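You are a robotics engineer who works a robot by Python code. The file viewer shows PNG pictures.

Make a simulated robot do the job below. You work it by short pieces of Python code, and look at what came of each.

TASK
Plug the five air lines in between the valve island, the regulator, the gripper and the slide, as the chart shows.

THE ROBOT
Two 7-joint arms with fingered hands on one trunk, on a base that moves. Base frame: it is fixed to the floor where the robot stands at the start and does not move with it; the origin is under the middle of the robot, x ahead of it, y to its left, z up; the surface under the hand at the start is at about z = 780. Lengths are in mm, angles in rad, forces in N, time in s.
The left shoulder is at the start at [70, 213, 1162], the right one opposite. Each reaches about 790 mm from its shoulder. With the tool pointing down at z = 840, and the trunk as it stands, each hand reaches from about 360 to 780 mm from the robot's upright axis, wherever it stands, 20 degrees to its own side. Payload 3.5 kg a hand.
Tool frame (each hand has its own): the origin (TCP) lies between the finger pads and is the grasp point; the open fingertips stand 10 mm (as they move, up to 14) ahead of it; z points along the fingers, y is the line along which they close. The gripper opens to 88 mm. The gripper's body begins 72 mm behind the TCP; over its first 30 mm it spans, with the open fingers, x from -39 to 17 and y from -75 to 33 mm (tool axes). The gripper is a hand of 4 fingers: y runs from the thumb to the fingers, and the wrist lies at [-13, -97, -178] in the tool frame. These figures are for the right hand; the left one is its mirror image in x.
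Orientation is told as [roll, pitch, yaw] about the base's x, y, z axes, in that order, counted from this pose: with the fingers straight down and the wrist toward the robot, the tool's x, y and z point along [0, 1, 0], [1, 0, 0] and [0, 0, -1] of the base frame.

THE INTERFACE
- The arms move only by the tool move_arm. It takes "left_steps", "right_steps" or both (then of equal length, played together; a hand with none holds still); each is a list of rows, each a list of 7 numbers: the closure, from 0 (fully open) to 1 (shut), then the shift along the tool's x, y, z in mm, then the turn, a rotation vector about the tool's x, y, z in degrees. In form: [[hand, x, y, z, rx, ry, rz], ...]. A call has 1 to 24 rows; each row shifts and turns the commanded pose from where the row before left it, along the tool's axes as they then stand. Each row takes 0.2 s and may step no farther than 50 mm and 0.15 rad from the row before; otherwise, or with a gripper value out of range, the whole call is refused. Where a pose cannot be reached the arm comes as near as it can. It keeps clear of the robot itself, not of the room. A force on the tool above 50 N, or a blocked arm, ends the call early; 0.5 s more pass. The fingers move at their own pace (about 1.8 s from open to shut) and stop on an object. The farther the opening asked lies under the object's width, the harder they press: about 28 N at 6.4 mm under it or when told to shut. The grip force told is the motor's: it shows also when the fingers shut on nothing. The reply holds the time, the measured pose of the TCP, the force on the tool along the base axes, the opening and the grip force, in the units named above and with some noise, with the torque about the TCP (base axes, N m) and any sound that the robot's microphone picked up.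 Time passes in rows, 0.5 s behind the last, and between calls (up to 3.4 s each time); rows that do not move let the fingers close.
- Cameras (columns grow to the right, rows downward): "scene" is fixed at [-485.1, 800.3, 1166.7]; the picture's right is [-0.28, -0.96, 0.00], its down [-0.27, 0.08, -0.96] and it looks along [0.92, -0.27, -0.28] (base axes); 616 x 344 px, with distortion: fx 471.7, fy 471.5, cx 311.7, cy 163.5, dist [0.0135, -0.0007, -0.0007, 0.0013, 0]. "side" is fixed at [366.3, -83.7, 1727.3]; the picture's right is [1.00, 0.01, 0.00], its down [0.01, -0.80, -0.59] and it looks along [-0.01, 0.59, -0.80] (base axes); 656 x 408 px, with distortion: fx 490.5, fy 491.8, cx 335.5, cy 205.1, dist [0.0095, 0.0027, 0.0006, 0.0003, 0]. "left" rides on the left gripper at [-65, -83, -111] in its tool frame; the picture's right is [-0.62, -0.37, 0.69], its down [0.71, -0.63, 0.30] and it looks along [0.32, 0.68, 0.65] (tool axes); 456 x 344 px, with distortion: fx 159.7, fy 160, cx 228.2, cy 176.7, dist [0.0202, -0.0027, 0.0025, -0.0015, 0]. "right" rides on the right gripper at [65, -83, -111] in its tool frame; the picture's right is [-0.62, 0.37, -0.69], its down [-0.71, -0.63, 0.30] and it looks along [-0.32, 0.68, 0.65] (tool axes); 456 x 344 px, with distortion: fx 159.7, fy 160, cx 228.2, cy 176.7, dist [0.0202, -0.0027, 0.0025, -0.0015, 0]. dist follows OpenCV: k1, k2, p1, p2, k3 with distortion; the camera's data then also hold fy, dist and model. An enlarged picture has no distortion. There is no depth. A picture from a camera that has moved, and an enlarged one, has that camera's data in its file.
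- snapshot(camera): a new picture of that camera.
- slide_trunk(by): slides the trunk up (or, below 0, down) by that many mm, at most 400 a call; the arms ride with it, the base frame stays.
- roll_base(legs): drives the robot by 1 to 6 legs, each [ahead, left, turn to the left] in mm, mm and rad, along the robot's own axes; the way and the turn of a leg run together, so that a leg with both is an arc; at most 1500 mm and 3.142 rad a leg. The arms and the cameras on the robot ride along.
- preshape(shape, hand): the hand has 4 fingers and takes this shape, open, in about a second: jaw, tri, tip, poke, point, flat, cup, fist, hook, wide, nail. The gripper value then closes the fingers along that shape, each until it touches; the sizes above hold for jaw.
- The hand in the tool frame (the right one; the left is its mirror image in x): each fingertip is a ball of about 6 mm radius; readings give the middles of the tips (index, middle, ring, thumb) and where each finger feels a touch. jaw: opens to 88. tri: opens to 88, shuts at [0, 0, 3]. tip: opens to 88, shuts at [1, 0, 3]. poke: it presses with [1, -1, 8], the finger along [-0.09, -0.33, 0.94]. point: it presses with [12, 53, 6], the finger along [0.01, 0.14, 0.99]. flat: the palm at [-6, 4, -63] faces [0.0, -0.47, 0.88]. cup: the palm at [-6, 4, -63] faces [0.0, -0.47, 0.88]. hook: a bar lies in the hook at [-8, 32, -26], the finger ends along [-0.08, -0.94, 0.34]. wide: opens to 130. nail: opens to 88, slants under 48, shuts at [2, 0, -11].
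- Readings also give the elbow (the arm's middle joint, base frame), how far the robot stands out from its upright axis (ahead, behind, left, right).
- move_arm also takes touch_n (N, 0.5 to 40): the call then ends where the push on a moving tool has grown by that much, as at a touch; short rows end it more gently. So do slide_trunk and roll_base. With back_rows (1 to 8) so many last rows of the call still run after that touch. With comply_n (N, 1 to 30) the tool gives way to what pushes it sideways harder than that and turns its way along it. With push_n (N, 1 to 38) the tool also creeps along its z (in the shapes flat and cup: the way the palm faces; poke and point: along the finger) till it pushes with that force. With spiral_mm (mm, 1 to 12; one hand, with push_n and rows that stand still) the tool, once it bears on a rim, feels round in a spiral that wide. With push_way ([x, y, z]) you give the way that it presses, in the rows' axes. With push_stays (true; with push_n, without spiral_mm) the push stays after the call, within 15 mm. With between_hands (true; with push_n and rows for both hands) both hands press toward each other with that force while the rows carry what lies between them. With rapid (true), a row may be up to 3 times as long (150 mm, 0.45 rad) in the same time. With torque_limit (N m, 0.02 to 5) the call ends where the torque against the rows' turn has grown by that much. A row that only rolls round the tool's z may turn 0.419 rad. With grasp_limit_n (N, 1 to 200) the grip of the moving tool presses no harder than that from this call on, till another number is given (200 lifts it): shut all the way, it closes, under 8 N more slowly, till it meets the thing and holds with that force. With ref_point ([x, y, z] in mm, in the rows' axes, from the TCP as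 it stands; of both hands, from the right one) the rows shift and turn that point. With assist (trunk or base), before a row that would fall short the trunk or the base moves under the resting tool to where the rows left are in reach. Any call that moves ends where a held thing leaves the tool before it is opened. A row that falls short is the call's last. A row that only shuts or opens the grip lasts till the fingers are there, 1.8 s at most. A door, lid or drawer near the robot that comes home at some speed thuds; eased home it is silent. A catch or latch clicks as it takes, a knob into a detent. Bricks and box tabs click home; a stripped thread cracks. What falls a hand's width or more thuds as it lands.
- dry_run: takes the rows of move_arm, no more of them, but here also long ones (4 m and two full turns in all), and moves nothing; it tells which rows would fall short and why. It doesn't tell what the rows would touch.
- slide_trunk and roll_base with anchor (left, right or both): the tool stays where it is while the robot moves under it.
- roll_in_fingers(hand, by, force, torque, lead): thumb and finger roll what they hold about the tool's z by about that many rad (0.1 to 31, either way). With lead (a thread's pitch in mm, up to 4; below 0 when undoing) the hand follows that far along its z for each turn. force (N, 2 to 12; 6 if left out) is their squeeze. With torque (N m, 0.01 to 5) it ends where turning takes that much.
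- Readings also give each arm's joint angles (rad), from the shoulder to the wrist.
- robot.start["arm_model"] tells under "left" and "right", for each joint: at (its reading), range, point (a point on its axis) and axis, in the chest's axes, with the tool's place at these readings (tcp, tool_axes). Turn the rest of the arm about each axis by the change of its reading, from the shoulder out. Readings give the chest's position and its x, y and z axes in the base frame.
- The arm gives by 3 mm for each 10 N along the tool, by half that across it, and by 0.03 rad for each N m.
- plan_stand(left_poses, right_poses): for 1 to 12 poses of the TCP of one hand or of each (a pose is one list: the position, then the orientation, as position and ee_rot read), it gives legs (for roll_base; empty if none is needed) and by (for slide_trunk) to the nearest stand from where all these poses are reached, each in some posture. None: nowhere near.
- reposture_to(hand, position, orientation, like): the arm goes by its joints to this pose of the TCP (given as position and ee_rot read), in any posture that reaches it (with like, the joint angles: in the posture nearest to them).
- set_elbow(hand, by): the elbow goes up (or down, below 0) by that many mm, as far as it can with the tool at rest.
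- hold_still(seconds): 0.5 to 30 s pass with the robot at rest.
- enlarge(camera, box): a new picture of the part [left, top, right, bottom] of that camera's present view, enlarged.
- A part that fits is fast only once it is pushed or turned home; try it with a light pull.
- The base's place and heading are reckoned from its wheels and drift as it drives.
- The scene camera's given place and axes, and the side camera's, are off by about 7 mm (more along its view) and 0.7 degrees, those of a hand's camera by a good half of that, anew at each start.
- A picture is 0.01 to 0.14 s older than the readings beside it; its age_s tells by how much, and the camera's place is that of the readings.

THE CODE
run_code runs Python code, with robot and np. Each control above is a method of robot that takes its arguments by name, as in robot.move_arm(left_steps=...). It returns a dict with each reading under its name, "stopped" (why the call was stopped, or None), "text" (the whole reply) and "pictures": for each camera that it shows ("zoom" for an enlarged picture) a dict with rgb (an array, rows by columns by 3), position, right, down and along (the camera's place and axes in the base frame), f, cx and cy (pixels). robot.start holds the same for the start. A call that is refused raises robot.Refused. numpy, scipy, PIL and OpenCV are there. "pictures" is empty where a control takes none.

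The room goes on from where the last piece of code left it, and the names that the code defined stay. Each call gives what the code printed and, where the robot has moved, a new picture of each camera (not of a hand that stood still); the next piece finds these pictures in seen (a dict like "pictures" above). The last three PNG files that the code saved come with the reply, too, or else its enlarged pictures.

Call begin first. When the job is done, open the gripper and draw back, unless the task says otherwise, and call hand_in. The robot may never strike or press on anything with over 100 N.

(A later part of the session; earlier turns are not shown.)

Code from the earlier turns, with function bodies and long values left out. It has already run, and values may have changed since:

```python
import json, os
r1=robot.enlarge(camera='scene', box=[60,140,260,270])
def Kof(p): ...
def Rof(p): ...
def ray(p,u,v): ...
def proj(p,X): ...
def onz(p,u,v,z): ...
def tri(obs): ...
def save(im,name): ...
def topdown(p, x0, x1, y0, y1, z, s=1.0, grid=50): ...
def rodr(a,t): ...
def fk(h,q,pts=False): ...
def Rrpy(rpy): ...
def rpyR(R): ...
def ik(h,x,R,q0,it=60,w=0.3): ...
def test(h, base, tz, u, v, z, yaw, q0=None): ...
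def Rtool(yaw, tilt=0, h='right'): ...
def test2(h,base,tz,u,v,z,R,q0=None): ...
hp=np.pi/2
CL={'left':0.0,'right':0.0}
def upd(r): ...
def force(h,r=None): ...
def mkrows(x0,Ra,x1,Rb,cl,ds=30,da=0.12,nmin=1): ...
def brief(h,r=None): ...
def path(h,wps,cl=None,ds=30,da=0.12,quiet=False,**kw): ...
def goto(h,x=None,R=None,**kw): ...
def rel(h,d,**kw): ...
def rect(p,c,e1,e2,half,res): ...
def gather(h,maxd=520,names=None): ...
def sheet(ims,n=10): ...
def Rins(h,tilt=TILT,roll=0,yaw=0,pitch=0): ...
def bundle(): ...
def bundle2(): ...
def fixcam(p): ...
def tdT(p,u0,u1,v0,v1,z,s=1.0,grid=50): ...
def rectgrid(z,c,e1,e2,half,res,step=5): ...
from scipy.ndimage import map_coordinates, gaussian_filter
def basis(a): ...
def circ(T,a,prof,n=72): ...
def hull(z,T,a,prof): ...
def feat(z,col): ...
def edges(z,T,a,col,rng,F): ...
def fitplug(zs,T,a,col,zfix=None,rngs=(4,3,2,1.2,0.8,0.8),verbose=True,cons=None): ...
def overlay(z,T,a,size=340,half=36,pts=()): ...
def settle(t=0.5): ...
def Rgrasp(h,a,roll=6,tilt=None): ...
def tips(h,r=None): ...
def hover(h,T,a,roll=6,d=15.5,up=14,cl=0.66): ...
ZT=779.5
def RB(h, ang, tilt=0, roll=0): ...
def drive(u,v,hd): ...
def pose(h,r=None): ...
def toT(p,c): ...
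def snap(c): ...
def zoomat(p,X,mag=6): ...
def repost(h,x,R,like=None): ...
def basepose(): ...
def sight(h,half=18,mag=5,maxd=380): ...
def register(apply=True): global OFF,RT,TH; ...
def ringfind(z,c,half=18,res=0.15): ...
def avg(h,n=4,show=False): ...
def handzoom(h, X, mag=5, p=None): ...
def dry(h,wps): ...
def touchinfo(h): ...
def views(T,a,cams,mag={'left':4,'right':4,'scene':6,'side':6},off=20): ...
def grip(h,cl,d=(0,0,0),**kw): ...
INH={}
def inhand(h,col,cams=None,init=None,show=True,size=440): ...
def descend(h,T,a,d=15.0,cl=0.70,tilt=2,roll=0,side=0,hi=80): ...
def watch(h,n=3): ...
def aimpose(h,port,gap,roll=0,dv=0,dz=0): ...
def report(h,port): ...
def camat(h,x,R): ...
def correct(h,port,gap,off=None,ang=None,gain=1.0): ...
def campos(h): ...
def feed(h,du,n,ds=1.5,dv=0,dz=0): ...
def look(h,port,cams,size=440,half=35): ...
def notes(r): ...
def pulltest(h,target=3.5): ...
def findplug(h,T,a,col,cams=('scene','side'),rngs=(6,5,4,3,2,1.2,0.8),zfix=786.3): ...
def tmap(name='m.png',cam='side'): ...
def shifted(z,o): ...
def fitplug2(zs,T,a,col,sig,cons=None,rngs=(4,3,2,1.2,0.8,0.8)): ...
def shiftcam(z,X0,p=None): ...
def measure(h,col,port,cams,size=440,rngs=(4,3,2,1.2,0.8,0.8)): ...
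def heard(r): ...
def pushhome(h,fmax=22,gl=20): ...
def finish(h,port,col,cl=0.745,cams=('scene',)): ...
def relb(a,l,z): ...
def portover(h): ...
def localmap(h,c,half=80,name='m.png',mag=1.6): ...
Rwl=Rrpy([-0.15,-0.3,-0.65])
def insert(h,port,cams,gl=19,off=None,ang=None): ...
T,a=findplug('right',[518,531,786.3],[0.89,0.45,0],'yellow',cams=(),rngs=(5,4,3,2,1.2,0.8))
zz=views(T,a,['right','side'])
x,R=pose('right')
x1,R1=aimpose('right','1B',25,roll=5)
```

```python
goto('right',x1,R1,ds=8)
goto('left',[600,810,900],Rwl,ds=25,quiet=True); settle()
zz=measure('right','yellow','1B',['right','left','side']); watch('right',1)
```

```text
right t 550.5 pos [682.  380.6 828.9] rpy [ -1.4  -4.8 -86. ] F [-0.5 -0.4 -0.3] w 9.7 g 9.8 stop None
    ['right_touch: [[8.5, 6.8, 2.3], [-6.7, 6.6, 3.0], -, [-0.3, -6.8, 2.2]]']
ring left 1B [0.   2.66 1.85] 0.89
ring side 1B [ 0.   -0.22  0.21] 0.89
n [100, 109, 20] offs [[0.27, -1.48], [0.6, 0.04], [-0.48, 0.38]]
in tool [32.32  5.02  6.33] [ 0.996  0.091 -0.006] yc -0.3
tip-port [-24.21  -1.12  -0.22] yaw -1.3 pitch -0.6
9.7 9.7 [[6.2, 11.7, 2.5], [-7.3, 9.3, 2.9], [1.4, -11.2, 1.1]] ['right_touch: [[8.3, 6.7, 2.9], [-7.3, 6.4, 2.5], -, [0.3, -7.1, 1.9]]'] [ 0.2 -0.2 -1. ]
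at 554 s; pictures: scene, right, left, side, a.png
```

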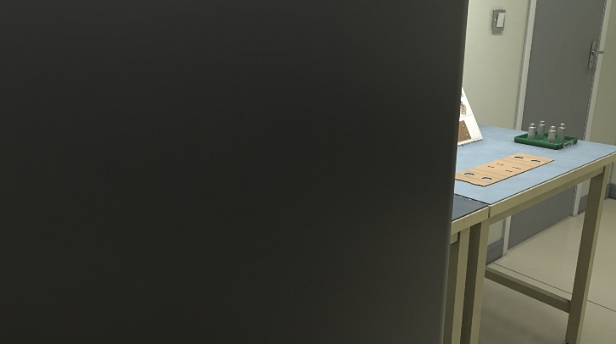

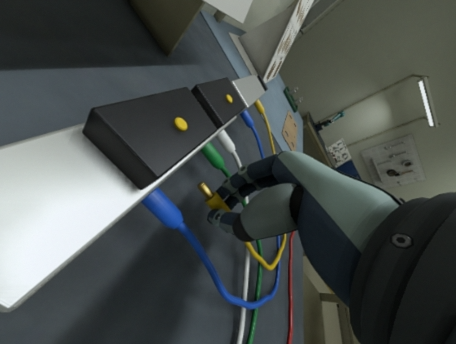

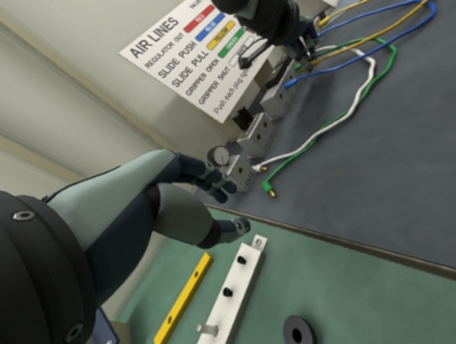

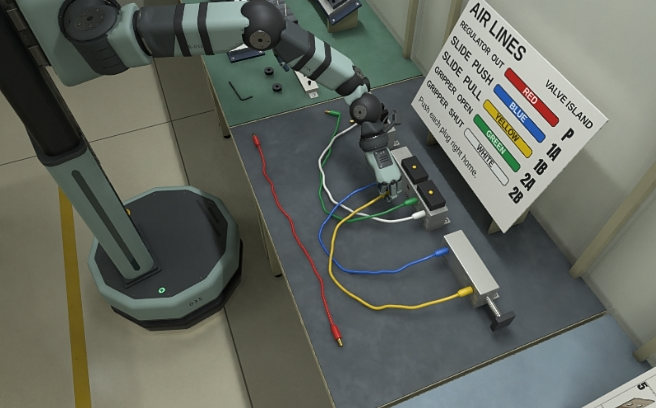

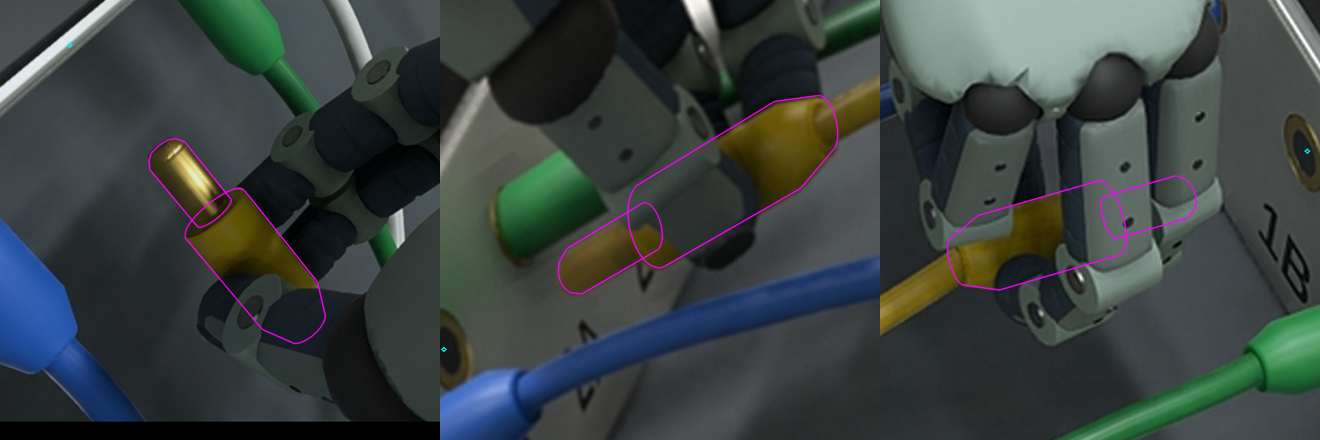

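```python
insert('right','1B',['right','left','side'],off=[-24.8,-0.4,0.1])
```

```text
right t 554.7 pos [700.  382.3 827.1] rpy [ -1.   -5.3 -84.3] F [-0.3  0.  -0.9] w 10.3 g 10.2 stop None
    ['right_touch: [[8.5, 6.8, 3.0], [-6.3, 5.3, 3.1], -, [0.1, -7.7, 2.1]]']
right t 557.8 pos [710.5 382.  827.2] rpy [ -0.9  -5.3 -84.3] F [-1.1 -1.4  0.3] w 10.4 g 9.7 stop stopped in row 10 (right hand): the force on the tool changed by as much as was asked; the commanded pose now lies on the row's line, as far along as the tool got
    ['right_touch: [[7.6, 7.7, 2.3], [-6.8, 4.8, 2.7], -, [-0.6, -7.4, 2.0]]']
moved [10.5   0.58  0.8 ] []
10.4 9.5 [[6.2, 11.7, 2.5], [-8.6, 9.0, 3.1], [-0.1, -10.9, 1.7]] ['right_touch: [[6.4, 6.9, 2.5], [-6.3, 5.0, 4.1], -, [-0.6, -7.7, 2.2]]'] [-1.6 -0.   0.6]
right t 560.4 pos [716.9 382.4 828.3] rpy [ -0.9  -5.3 -84.5] F [-3.1 -0.9  0.7] w 8.8 g 19.0 stop None
    ['right_touch: [[6.7, 6.6, 2.9], [-7.8, 4.6, 3.1], -, [-0.4, -7.0, 2.6]]']
[[7.2, 10.3, 3.0], [-8.3, 9.1, 3.3], [-20.5, -2.9, -54.5], [-0.2, -11.7, 2.0]] ['right_touch: [[6.7, 6.6, 2.9], [-7.8, 4.6, 3.1], -, [-0.4, -7.0, 2.6]]']
0 [-4.5 -0.1  0.4] [ 4.4 -0.7 -0.7] 8.4 []
1 [-5.5  0.9 -0.1] [ 5.4 -0.1 -1.4] 8.4 []
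2 [-8.3 -0.4  0.5] [ 7.6 -0.7 -1. ] 8.4 []
3 [-9.9 -0.8  1.3] [ 7.6 -0.6  1.1] 8.4 []
4 [-10.3   0.5   0.7] [ 8.1 -0.5  0.9] 8.4 []
5 [-13.    0.5   1.1] [ 9.1 -1.7 -1.5] 8.4 []
6 [-12.5   0.6   0.9] [ 9.1 -1.6 -1.5] 8.5 []
7 [-13.7   0.1   0.5] [12.1 -1.5 -1.8] 8.6 []
8 [-14.9   1.2   0.4] [12.5 -1.6 -1.6] 8.6 []
9 [-14.7   1.8   0.3] [12.5 -1.6 -1.6] 8.6 []
10 [-16.4   2.3   0.3] [12.6 -1.7 -1.8] 8.6 ['heard: snap']
['heard: snap']
at 573 s; pictures: scene, right, side, b.png, a.png
```

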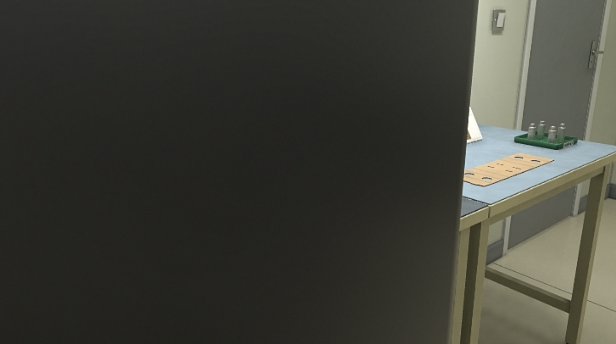

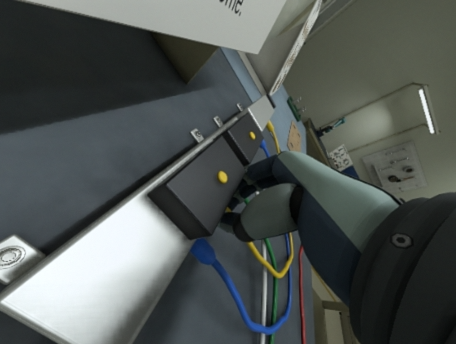

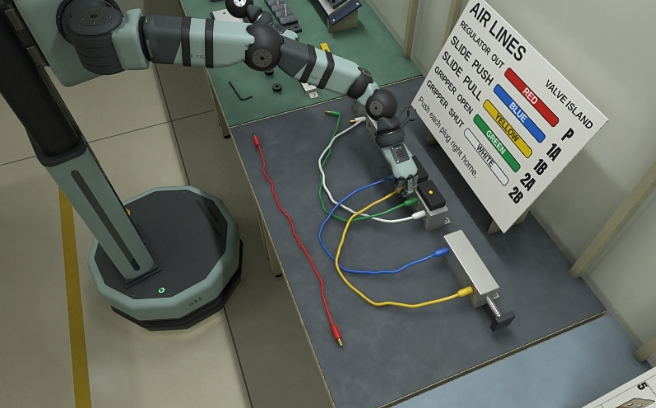

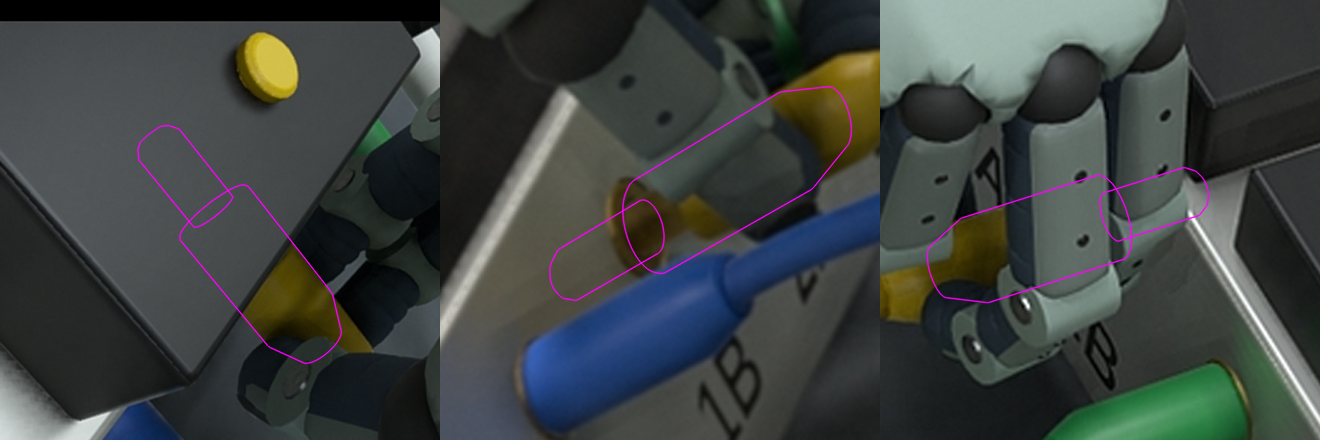

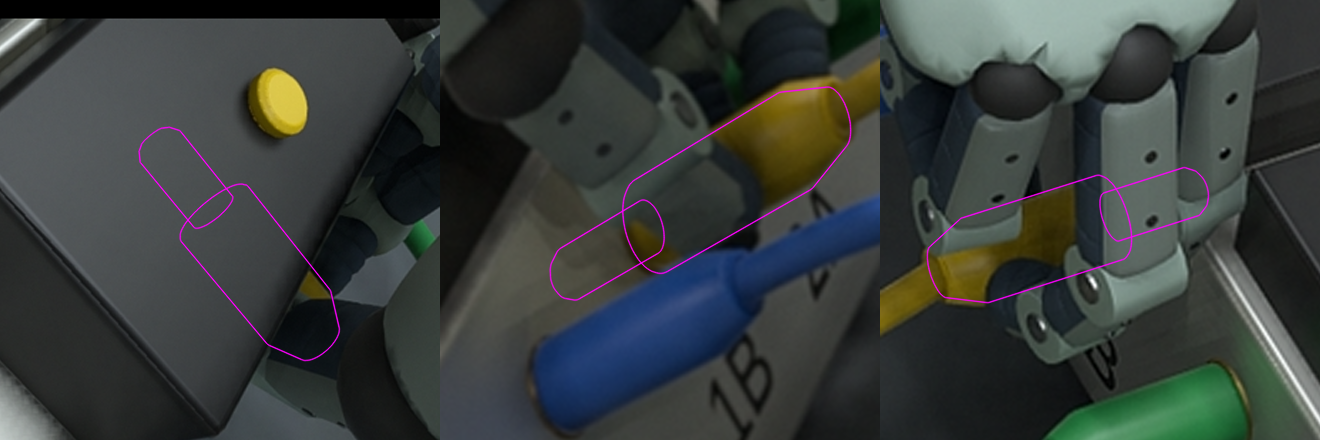

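```python
finish('right','1B','yellow',cl=0.76,cams=('left','side'))
goto('left',[540,1020,960],Rwl,ds=25,quiet=True)
path('right',[([650,450,910],RB('right',0.5)),([690,600,900],RB('right',hp))],ds=25,da=0.1,cl=0.72); settle()
localmap('right',[680,670,785],half=100,mag=1.3)
```

```text
pull [-10.   -0.8  -0.4] [722.2 381.7 829.8]
pull [-3.8 -0.8 -1.4] [719.5 382.1 829.4]
pull [ 3.3 -0.4 -0.9] [720.3 382.4 830.4]
pull [ 4.2 -1.2 -1.2] [720.2 382.6 830.6]
right t 580.8 pos [720.3 383.5 830.1] rpy [ -0.8  -5.3 -84.4] F [-2.5  1.3 -0.5] w 23.9 g 0.0 stop None
    ['right_touch: [[13.8, 28.5, -13.0], -, -, -]']
[[7.5, 20.0, 3.2], [-7.2, 16.5, 3.3], [-20.8, -6.6, -47.2], [-0.5, -17.0, 2.3]] ['right_touch: [[13.8, 28.5, -13.0], -, -, -]']
[]
[]
right t 583.5 pos [703.8 382.2 894.5] rpy [ -0.7  -5.3 -84.3] F [ 0.4 -0.8  0.1] w 20.7 g 0.0 stop None
[]
right t 589.7 pos [689.5 600.8 899. ] rpy [-0.1  0.   0.2] F [ 0.6 -0.6 -0.6] w 23.5 g 0.2 stop None
at 590 s; pictures: scene, right, left, side, b.png, m.png
```

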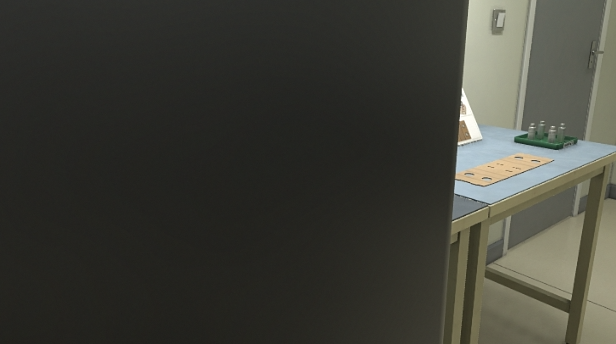

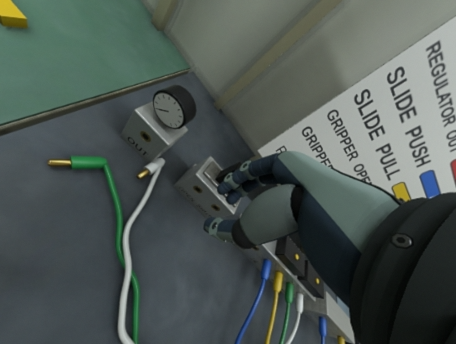

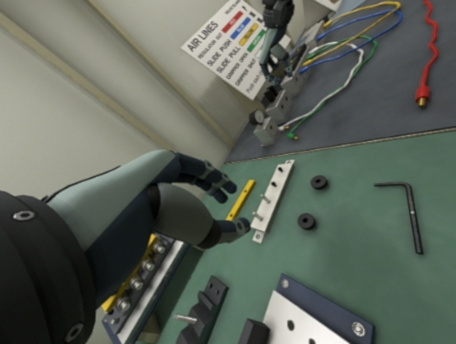

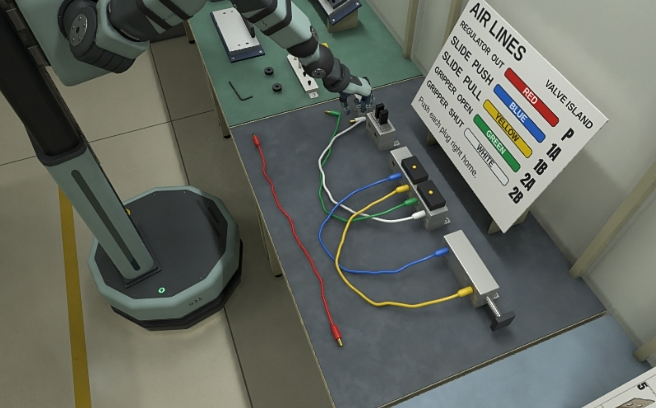

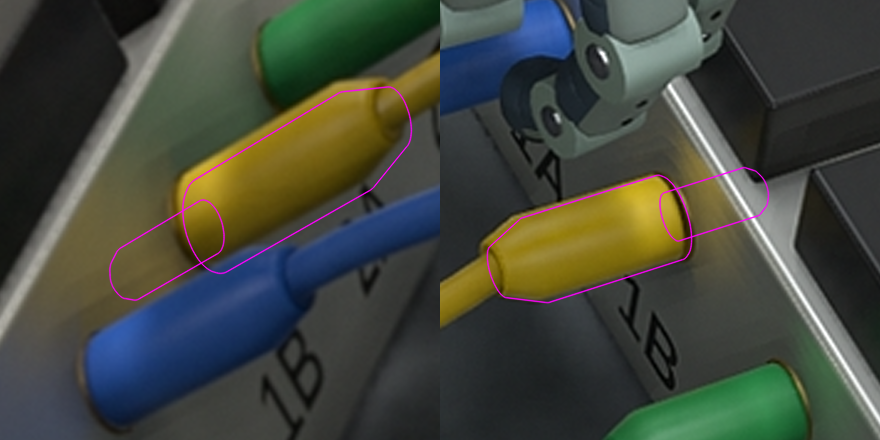

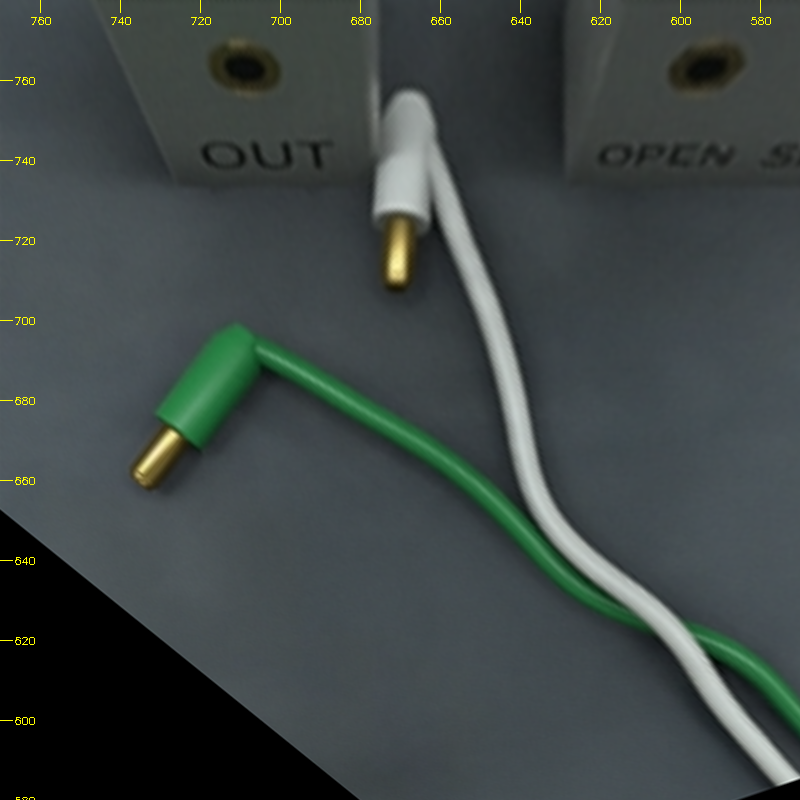

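```python
p=snap('right'); z1=zoomat(p,[690,645,783],3.5); z2=zoomat(snap('side'),[690,645,783])
def centerline(z,u0,v0,zz,col='white'):
    vs=np.arange(v0-12,v0+12,0.1); P=np.stack([np.full_like(vs,u0),vs,np.full_like(vs,zz)],1); uv=proj(z,P); f=map_coordinates(feat(z,col),[uv[:,1],uv[:,0]],order=1); m=f>0.5*(f.max()+f.min())
    return vs[m].mean(),m.sum()*0.1
for zz_ in [782.5,785,788]: print(zz_,[np.round(centerline(z,u,v,zz_),1) for z in(z1,z2) for u,v in[(680,642),(690,644),(700,648)]])
goto('right',[680,640,900],RB('right',0.25),ds=25,da=0.1,quiet=True)
r=upd(robot.preshape(shape='nail',hand='right')); grip('right',0.78)
```

```text
782.5 [array([640.9,   5.7]), array([643.4,   5.8]), array([646.3,   5.9]), array([642.7,   6.6]), array([645.8,   6.4]), array([649.3,   6.4])]
785 [array([641.4,   5.6]), array([643.9,   5.8]), array([646.9,   5.9]), array([640.6,   6.5]), array([643.8,   6.4]), array([647.4,   6.2])]
788 [array([641.9,   5.6]), array([644.4,   5.7]), array([647.6,   5.9]), array([638.2,   6.5]), array([641.4,   6.4]), array([645.1,   6.2])]
right t 597.4 pos [681.  639.4 899.4] rpy [ -0.3   0.1 -75.5] F [ 0.   0.  -0.4] w 20.6 g 0.1 stop None
[[1.7, 16.4, -11.1], [-7.1, -3.4, -39.4], [-19.9, -5.5, -45.6], [2.2, -15.7, -11.6]] []
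at 597 s; pictures: scene, right, side, 1200_zoom.png, 1202_zoom.png
```

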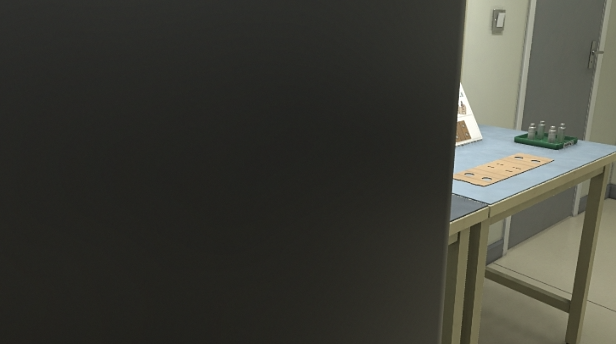

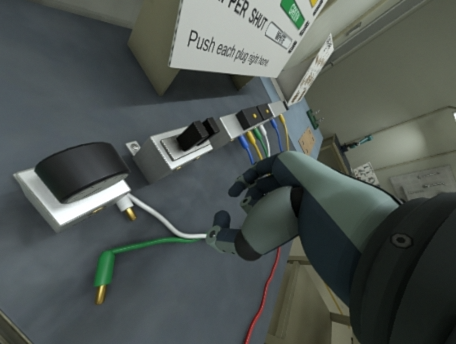

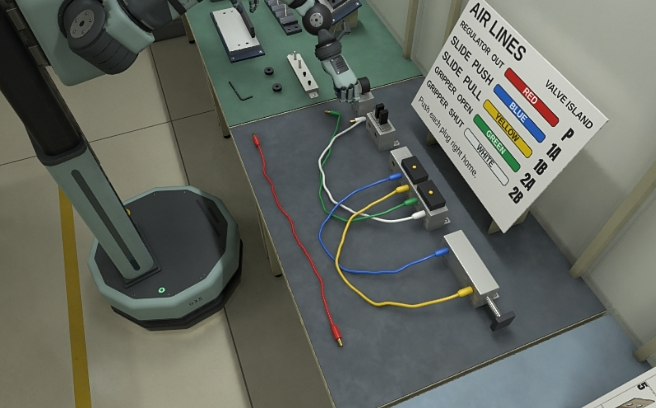

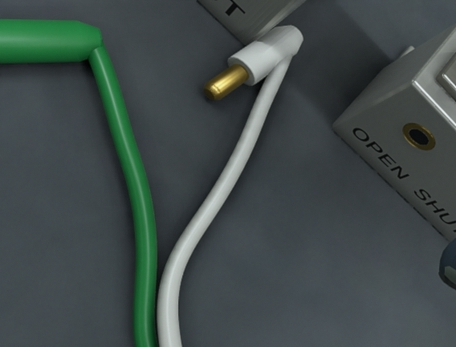

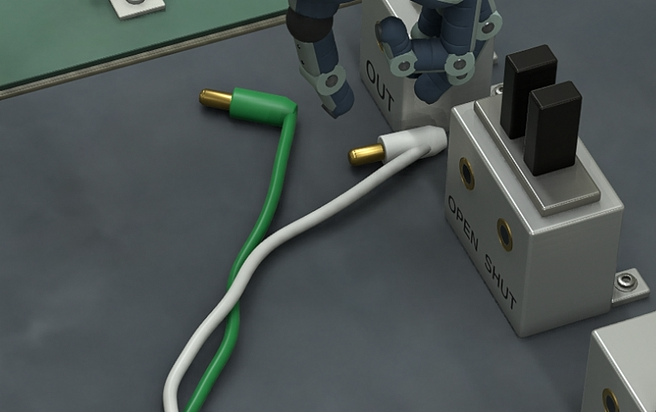

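```python
Rn=RB('right',np.radians(25)); c=np.array([688,643.2,ZT+7.5]); xn=c-Rn@np.array([2,0.3,-11.4])
goto('right',xn+[0,0,40],Rn,ds=12,touch_n=4); settle()
r=goto('right',xn+[0,0,10],Rn,ds=5,touch_n=3)
r=goto('right',xn+[0,0,-4],Rn,ds=1.2,touch_n=2.5); print(tips('right').round(1),touchinfo('right'))
z1=zoomat(snap('right'),c,3); z2=zoomat(snap('side'),c); save(np.hstack([z1['rgb'][:340],z2['rgb'][30:370]]),'a.png')
```

```text
right t 601.5 pos [686.2 643.1 815.8] rpy [  0.2   0.1 -65.4] F [-0.2 -0.2 -0.5] w 20.6 g 0.1 stop None
right t 603.9 pos [685.8 642.3 785.3] rpy [  0.1  -0.2 -64.9] F [-0.6  0.8  0.8] w 20.6 g 0.1 stop None
right t 606.5 pos [686.5 641.9 775.9] rpy [  0.1  -0.1 -65.1] F [ 0.1 -0.   2.5] w 20.2 g 0.1 stop stopped in row 11 (right hand): the force on the tool changed by as much as was asked; the commanded pose now lies on the row's line, as far along as the tool got
[[694.9 627.7 787. ]
 [678.6 642.  815.3]
 [666.1 638.5 821.4]
 [680.8 657.5 786.8]] []
at 607 s; pictures: scene, right, side, a.png
```

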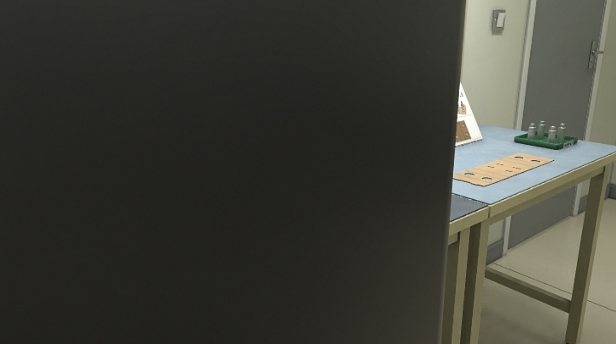

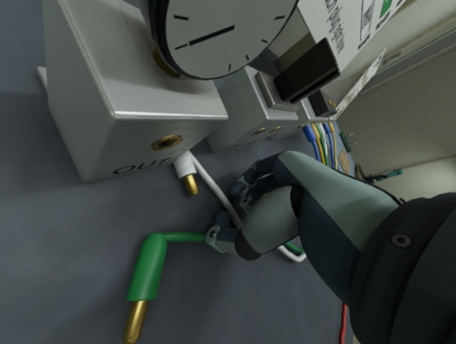

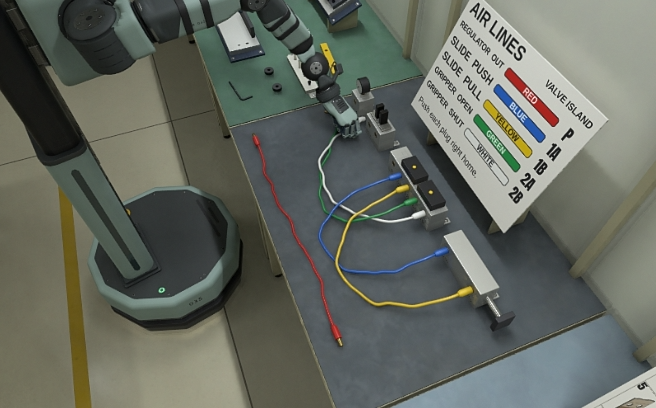

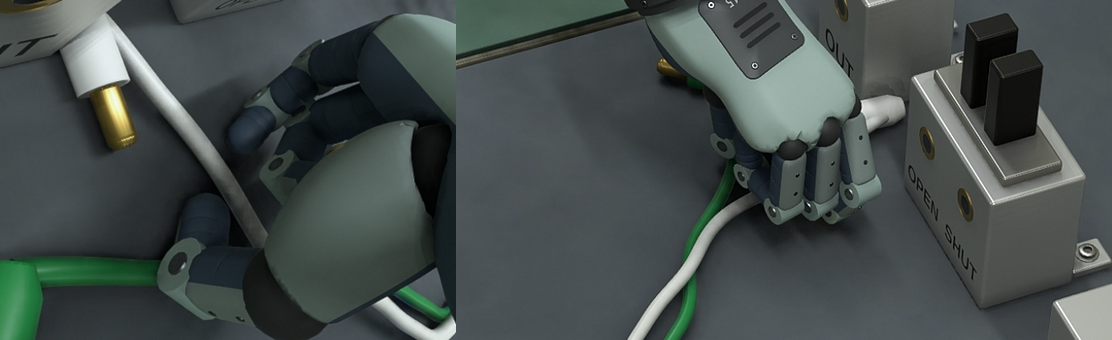

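```python
CL['right']=1.0
r=upd(robot.move_arm(right_steps=[[1,0,0,0,0,0,0]]*6,grasp_limit_n=5,push_n=3)); brief('right'); notes(r); print(r['right_fingertips'])
r=rel('right',[-4,-1,16],ds=4); watch('right',1)
x,R=pose('right'); c=x+[0,0,8]
z1=zoomat(snap('right'),c,3); z2=zoomat(snap('side'),c); save(np.hstack([z1['rgb'][:340],z2['rgb'][30:370]]),'a.png')
```

```text
right t 609.3 pos [685.5 641.6 774.8] rpy [  0.1  -0.1 -65.1] F [-0.3  0.3  2.5] w 1.1 g 4.9 stop None
[]
[[3.3, 4.3, -9.6], [-6.7, -2.3, -48.1], [-21.0, -4.2, -52.6], [1.6, -11.2, -10.6]]
right t 610.7 pos [679.9 641.  791.1] rpy [  0.1  -0.2 -65.1] F [-0.3  0.3 -0.8] w 1.1 g 5.0 stop None
1.1 4.7 [[3.3, 4.3, -9.6], [-6.7, -2.3, -48.1], [1.6, -11.2, -10.6]] [] [ 0.  -0.1 -0.1]
at 611 s; pictures: scene, right, side, a.png
```

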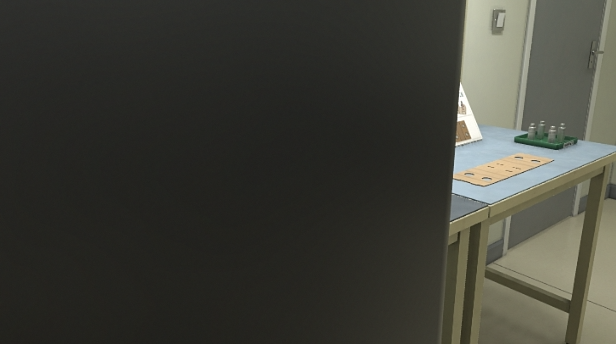

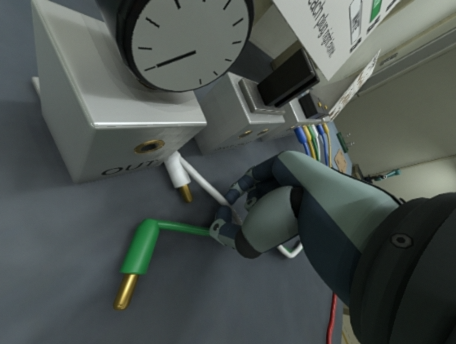

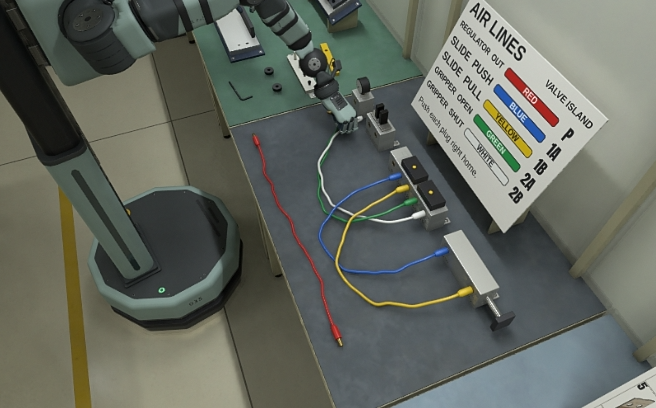

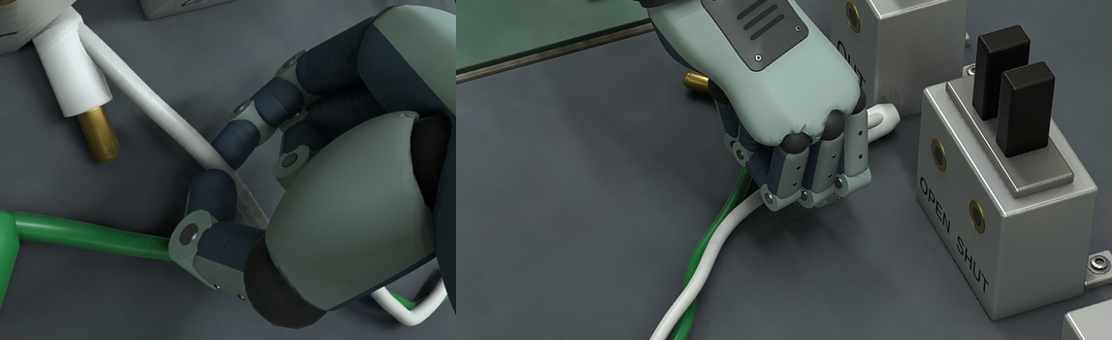

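```python
x,R=pose('right')
path('right',[(x+[-25,-5,30],R),([620,640,870],RB('right',np.radians(45)))],ds=6,da=0.04); watch('right',1)
x,R=pose('right'); c=x+[35,35,-30]
z1=zoomat(snap('right'),c,2); z2=zoomat(snap('side'),c,4); z3=zoomat(snap('left'),c,4); save(np.hstack([z1['rgb'][:340],z2['rgb'][30:370],z3['rgb'][:340]]),'a.png')
```

```text
right t 615.8 pos [622.9 640.2 870.5] rpy [ -0.2   0.1 -45. ] F [-0.  -0.5  0.6] w 1.0 g 4.8 stop None
1.0 5.3 [[3.3, 4.3, -9.6], [-6.7, -2.3, -48.1], [1.6, -11.2, -10.6]] [] [ 0.4 -0.3 -0.3]
at 617 s; pictures: scene, right, side, a.png
```

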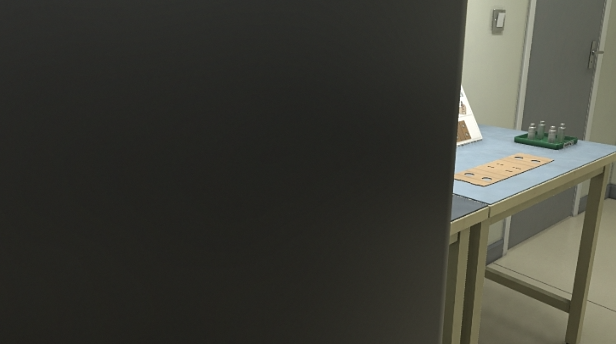

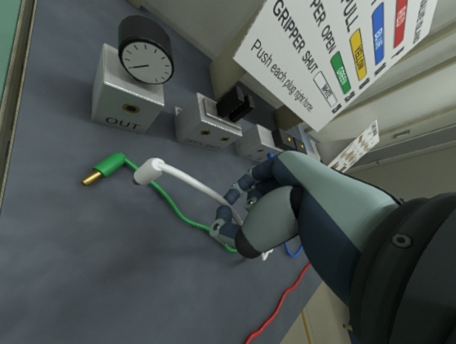

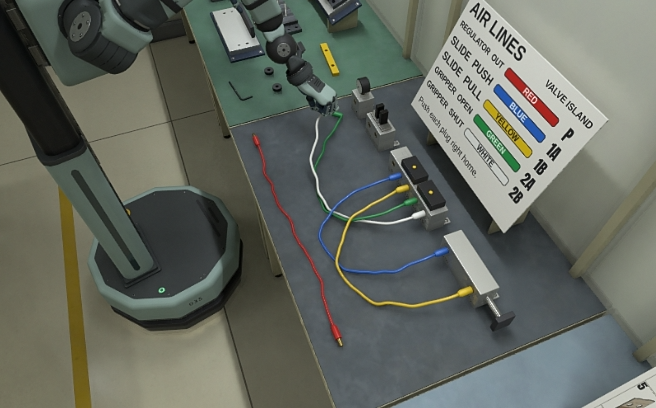

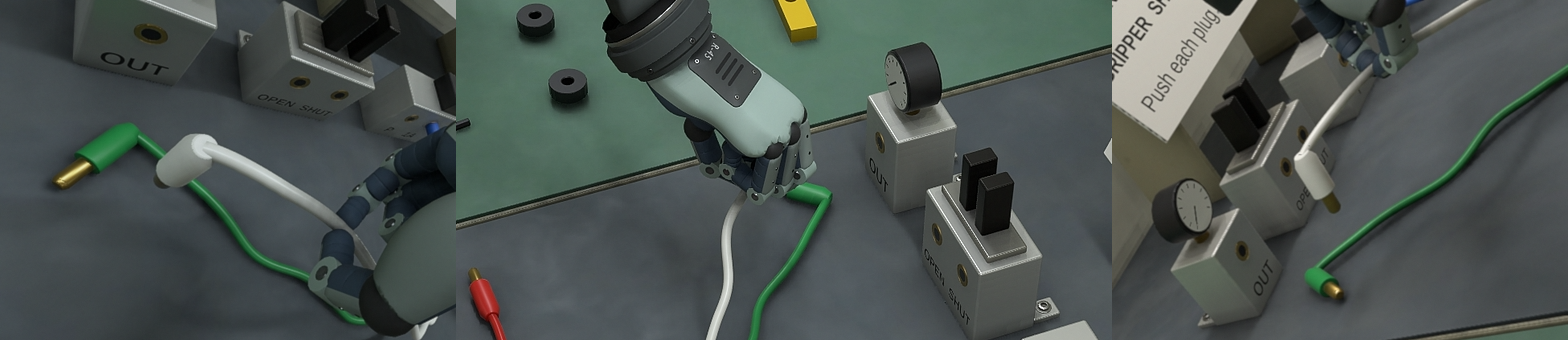

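```python
J,e=tri([(z1,205,145),(z3,190,155)]); Tp,e2=tri([(z1,158,184),(z3,222,211)]); print(J,e,Tp,e2)
x,R=pose('right'); Jl=R.T@(J-x); print(Jl)
R2=RB('right',np.radians(68)); d=np.array([np.cos(np.radians(70)),np.sin(np.radians(70)),0])
Jt=np.array([590,728,ZT+46+12]); x2=Jt-R2@Jl; print(x2)
path('right',[([x2[0],x2[1],x[2]],R2),(x2,R2)],ds=6,da=0.04); settle()
c=Jt+[0,0,-20]
z1=zoomat(snap('right'),c,2); z3=zoomat(snap('left'),c,4); save(np.hstack([z1['rgb'][:340],z3['rgb'][:340]]),'a.png')
```

```text
[658.126 698.059 873.144] [0.74, 0.74] [656.684 701.51  830.384] [1.95, 1.95]
[ 65.732 -16.049  -3.015]
[580.257 661.043 834.485]
right t 621.0 pos [581.  660.7 833.7] rpy [ -0.2  -0.1 -22. ] F [0.7 0.5 0. ] w 1.0 g 5.0 stop None
at 623 s; pictures: scene, right, side, a.png
```

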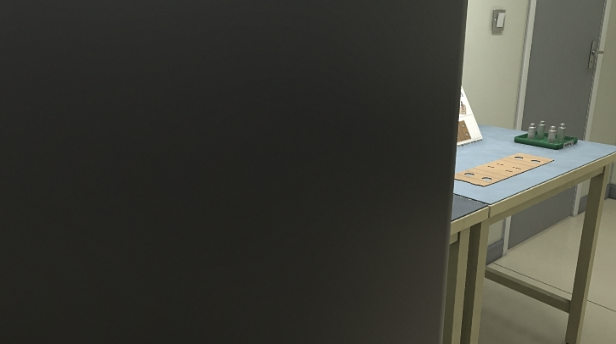

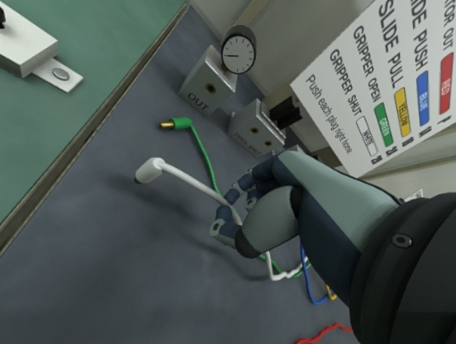

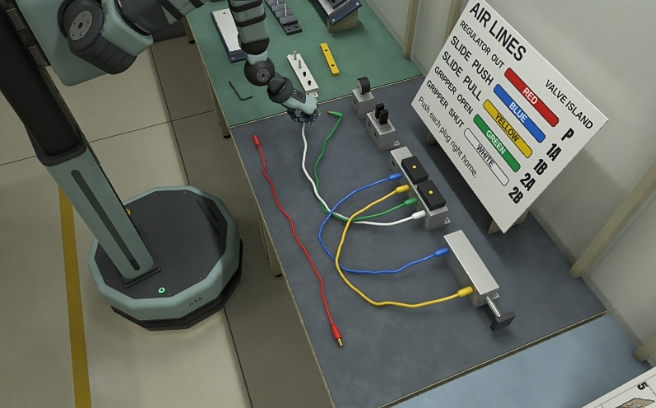

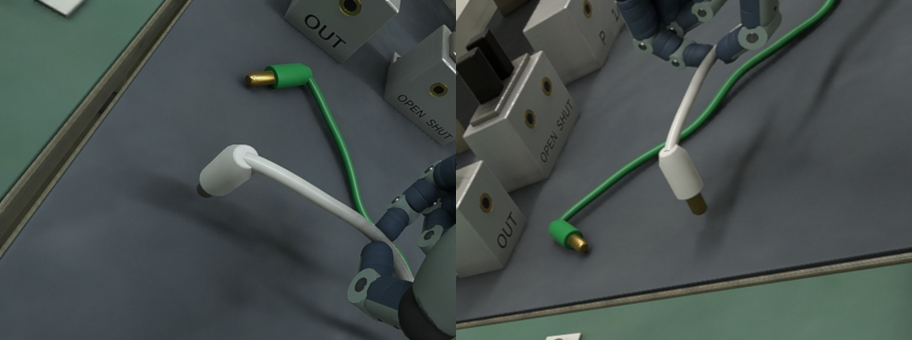

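```python
x,R=pose('right')
r=path('right',[(x-d*b_-np.array([0,0,dn]),R) for b_,dn in[(2,10),(14,18),(28,26),(42,40),(52,53)]],ds=3,touch_n=3); settle()
z1=zoomat(snap('right'),[580,700,786],2)
grip('right',0.8); rel('right',[0,0,12],ds=3,quiet=True); rel('right',[10,-10,70],ds=12)
r=upd(robot.preshape(shape='tri',hand='right')); grip('right',0.71)
localmap('right',[610,690,785],half=100,mag=1.2); save(z1['rgb'],'a.png')
```

```text
right t 629.6 pos [562.8 611.6 779.9] rpy [ -0.2  -0.1 -22.1] F [ 0.7  0.9 -0.2] w 1.1 g 4.6 stop None
right t 631.5 pos [562.7 611.7 780. ] rpy [ -0.2   0.  -21.8] F [-0.6  0.1 -0.1] w 18.1 g 0.0 stop None
[[1.6, 15.3, -9.7], [-6.9, -3.7, -38.8], [-21.0, -5.9, -47.6], [2.4, -16.7, -12.3]] []
right t 634.2 pos [572.6 603.4 863. ] rpy [ -0.2   0.  -21.8] F [ 0.5  0.2 -0.4] w 18.2 g 0.1 stop None
right t 637.3 pos [572.8 603.5 862.7] rpy [ -0.2   0.  -21.8] F [ 0.6 -0.1 -1.2] w 25.3 g 0.1 stop None
[[6.2, 19.4, 3.0], [-7.4, 19.1, 3.0], [-21.0, -6.0, -46.5], [-0.1, -18.4, 3.3]] []
at 637 s; pictures: scene, right, side, m.png, a.png
```

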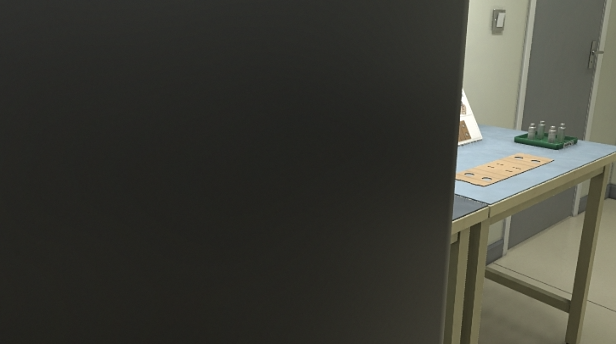

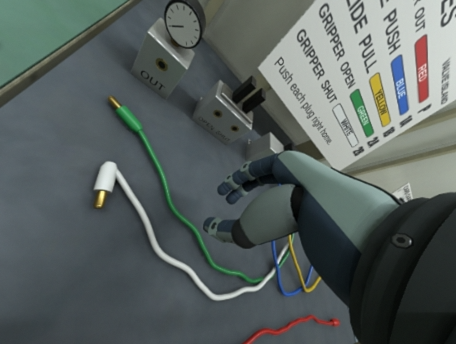

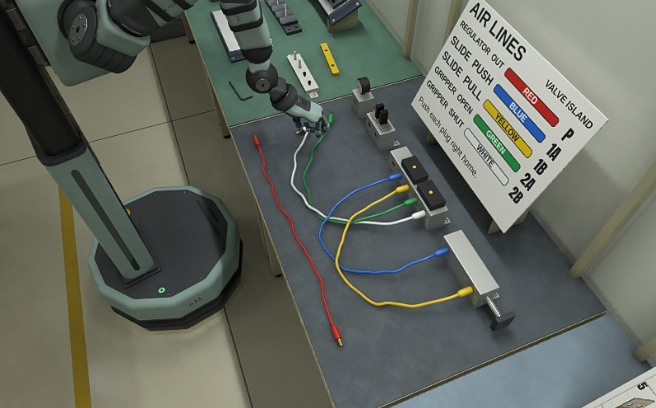

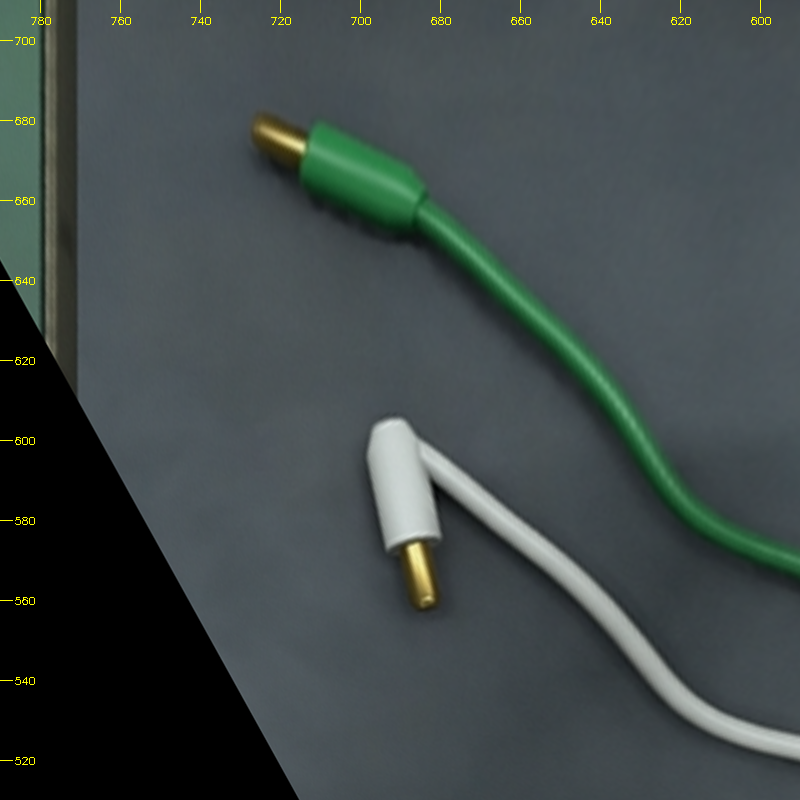

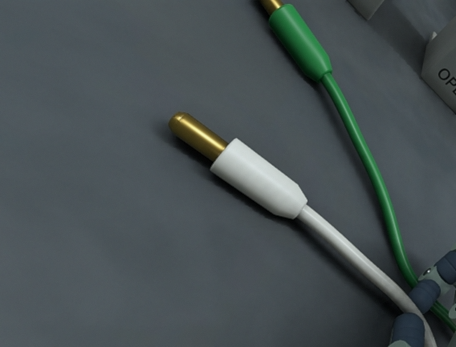

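```python
goto('right',[640,650,870],RB('right',1.1),ds=20,quiet=True); settle()
T,a=findplug('right',[679,726,786.3],[0.45,0.89,0],'green',cams=('side',),rngs=(6,5,4,3,2,1.2,0.8)); os.replace('a.png','b.png')
descend('right',T,a,d=15.5,cl=0.71,hi=70); print(touchinfo('right'))
zz=views(T,a,['right','side']); save(np.hstack([overlay(z,T,a,440,45,tips('right')) for z in zz]),'a.png')
```

```text
tip [677.87 725.82 785.88] yaw 62.8 pitch 0.4 n [149] med 0.13
tip [677.79 723.86 786.24] yaw 64.2 pitch -0.9 n [100] med 0.13
right t 648.2 pos [664.6 699.2 789.3] rpy [  1.9  -0.1 -27.1] F [ 0.2 -0.2  0. ] w 25.4 g 0.0 stop stopped in row 15 (right hand): the force on the tool changed by as much as was asked; the commanded pose now lies on the row's line, as far along as the tool got
aim [663.4 697.7 791. ]
[[684.7 695.9 786.5]
 [678.3 684.  786.1]
 [648.9 681.9 835. ]
 [648.2 707.6 785.9]]
[]
at 648 s; pictures: scene, right, side, b.png, a.png
```

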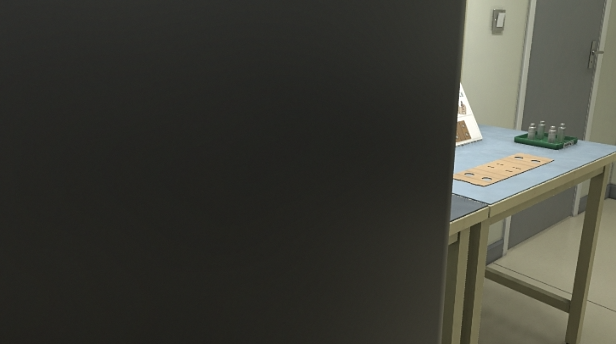

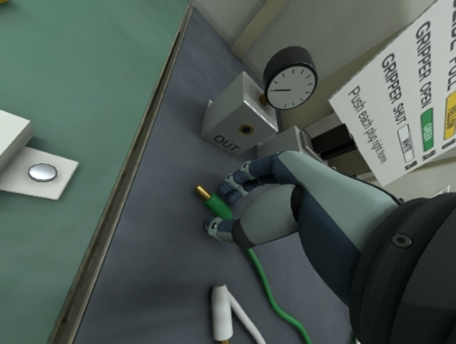

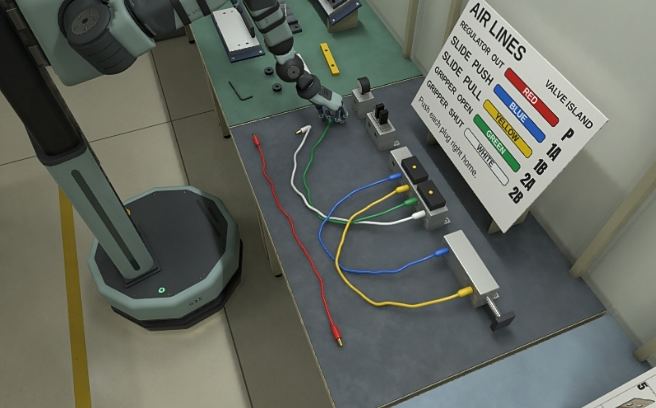

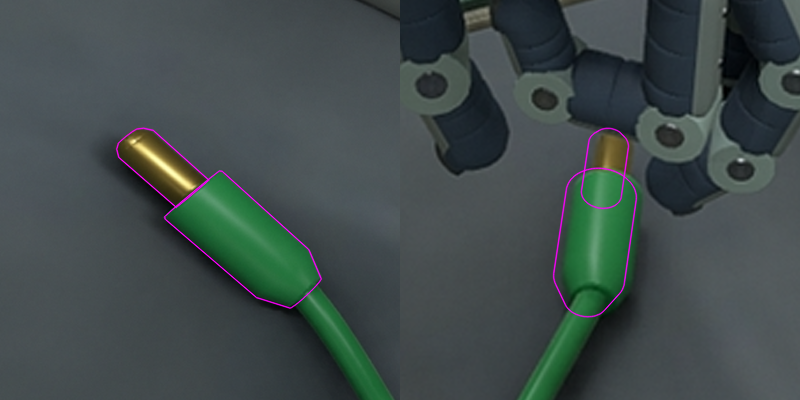

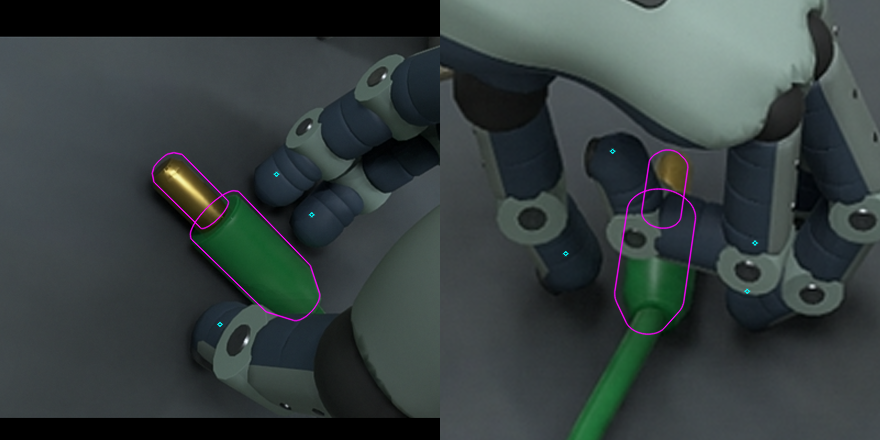

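```python
zg=fixcam(toT(r1['pictures']['zoom'],'scene')); o,rr=ray(zg,135,117); print('gauge top',o+rr*(762-o[0])/rr[0])
rel('right',[-0.5,-0.3,0.3],quiet=True)
grip('right',1.0,grasp_limit_n=10)
rel('right',[0,0,12],ds=4,quiet=True); watch('right',1)
INH.pop('right',None); inhand('right','green',['right']); os.replace('a.png','b.png')
x,R=pose('right'); x1,R1=aimpose('right','OPEN',25)
path('right',[(x+[0,-5,35],R),([672,640,842],RB('right',0.4)),(x1+[0,0,12],R1),(x1,R1)],ds=10,da=0.05)
dry('left',[([580,930,900],Rwl)])
goto('left',[580,930,900],Rwl,ds=25,quiet=True); settle()
zz=measure('right','green','OPEN',['right','left','side']); watch('right',1)
```

```text
gauge top [762.    697.496 894.944]
right t 650.8 pos [663.1 698.  791.2] rpy [  1.9  -0.2 -27.1] F [ 0.3 -0.3 -0.5] w 9.4 g 10.0 stop None
    ['right_touch: [[8.7, 6.7, 3.4], [-8.2, 5.7, 3.2], -, [0.0, -6.4, 1.2]]']
[[8.7, 9.1, 3.2], [-7.8, 9.3, 3.5], [-21.5, -6.2, -52.2], [0.6, -10.9, 2.5]] ['right_touch: [[8.7, 6.7, 3.4], [-8.2, 5.7, 3.2], -, [0.0, -6.4, 1.2]]']
8.7 9.8 [[8.5, 10.2, 2.6], [-7.8, 9.3, 3.5], [0.6, -10.9, 2.5]] ['right_touch: [[7.6, 6.1, 3.5], [-8.6, 6.1, 2.6], -, [0.4, -6.5, 1.4]]'] [-0.8  0.4  0. ]
tip [683.27 721.64 789.44] yaw 48.9 pitch -19.1 n [85] med 0.07
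in tool [29.83  7.   15.03] [0.906 0.227 0.358] yc -0.58
right t 658.8 pos [678.8 604.3 824.8] rpy [ 20.7  -2.4 -76.7] F [ 0.2 -1.  -0.9] w 8.8 g 9.8 stop None
    ['right_touch: [[6.4, 6.2, 3.4], [-7.7, 5.8, 3.2], -, [0.5, -6.6, 2.3]]']
every row is in reach
ring left OPEN [ 0.   -1.89  1.33] 0.95
ring side SHUT [ 0.   -0.15  0.29] 0.88
n [103, 107, 43] offs [[-0.78, -1.5], [0.54, 0.37], [0.49, 0.59]]
in tool [32.61 -0.75  5.68] [ 0.999 -0.038 -0.   ] yc -0.8
tip-port [-26.92   6.26   7.24] yaw 16.5 pitch 20.6
7.7 10.1 [[6.8, 9.0, 2.5], [-6.7, 9.6, 3.3], [0.6, -10.9, 2.5]] ['right_touch: [[7.0, 6.2, 3.0], [-7.0, 5.8, 3.2], -, [-0.6, -6.5, 2.8]]'] [ 0.9  0.5 -0.9]
at 661 s; pictures: scene, right, left, side, b.png, a.png
```

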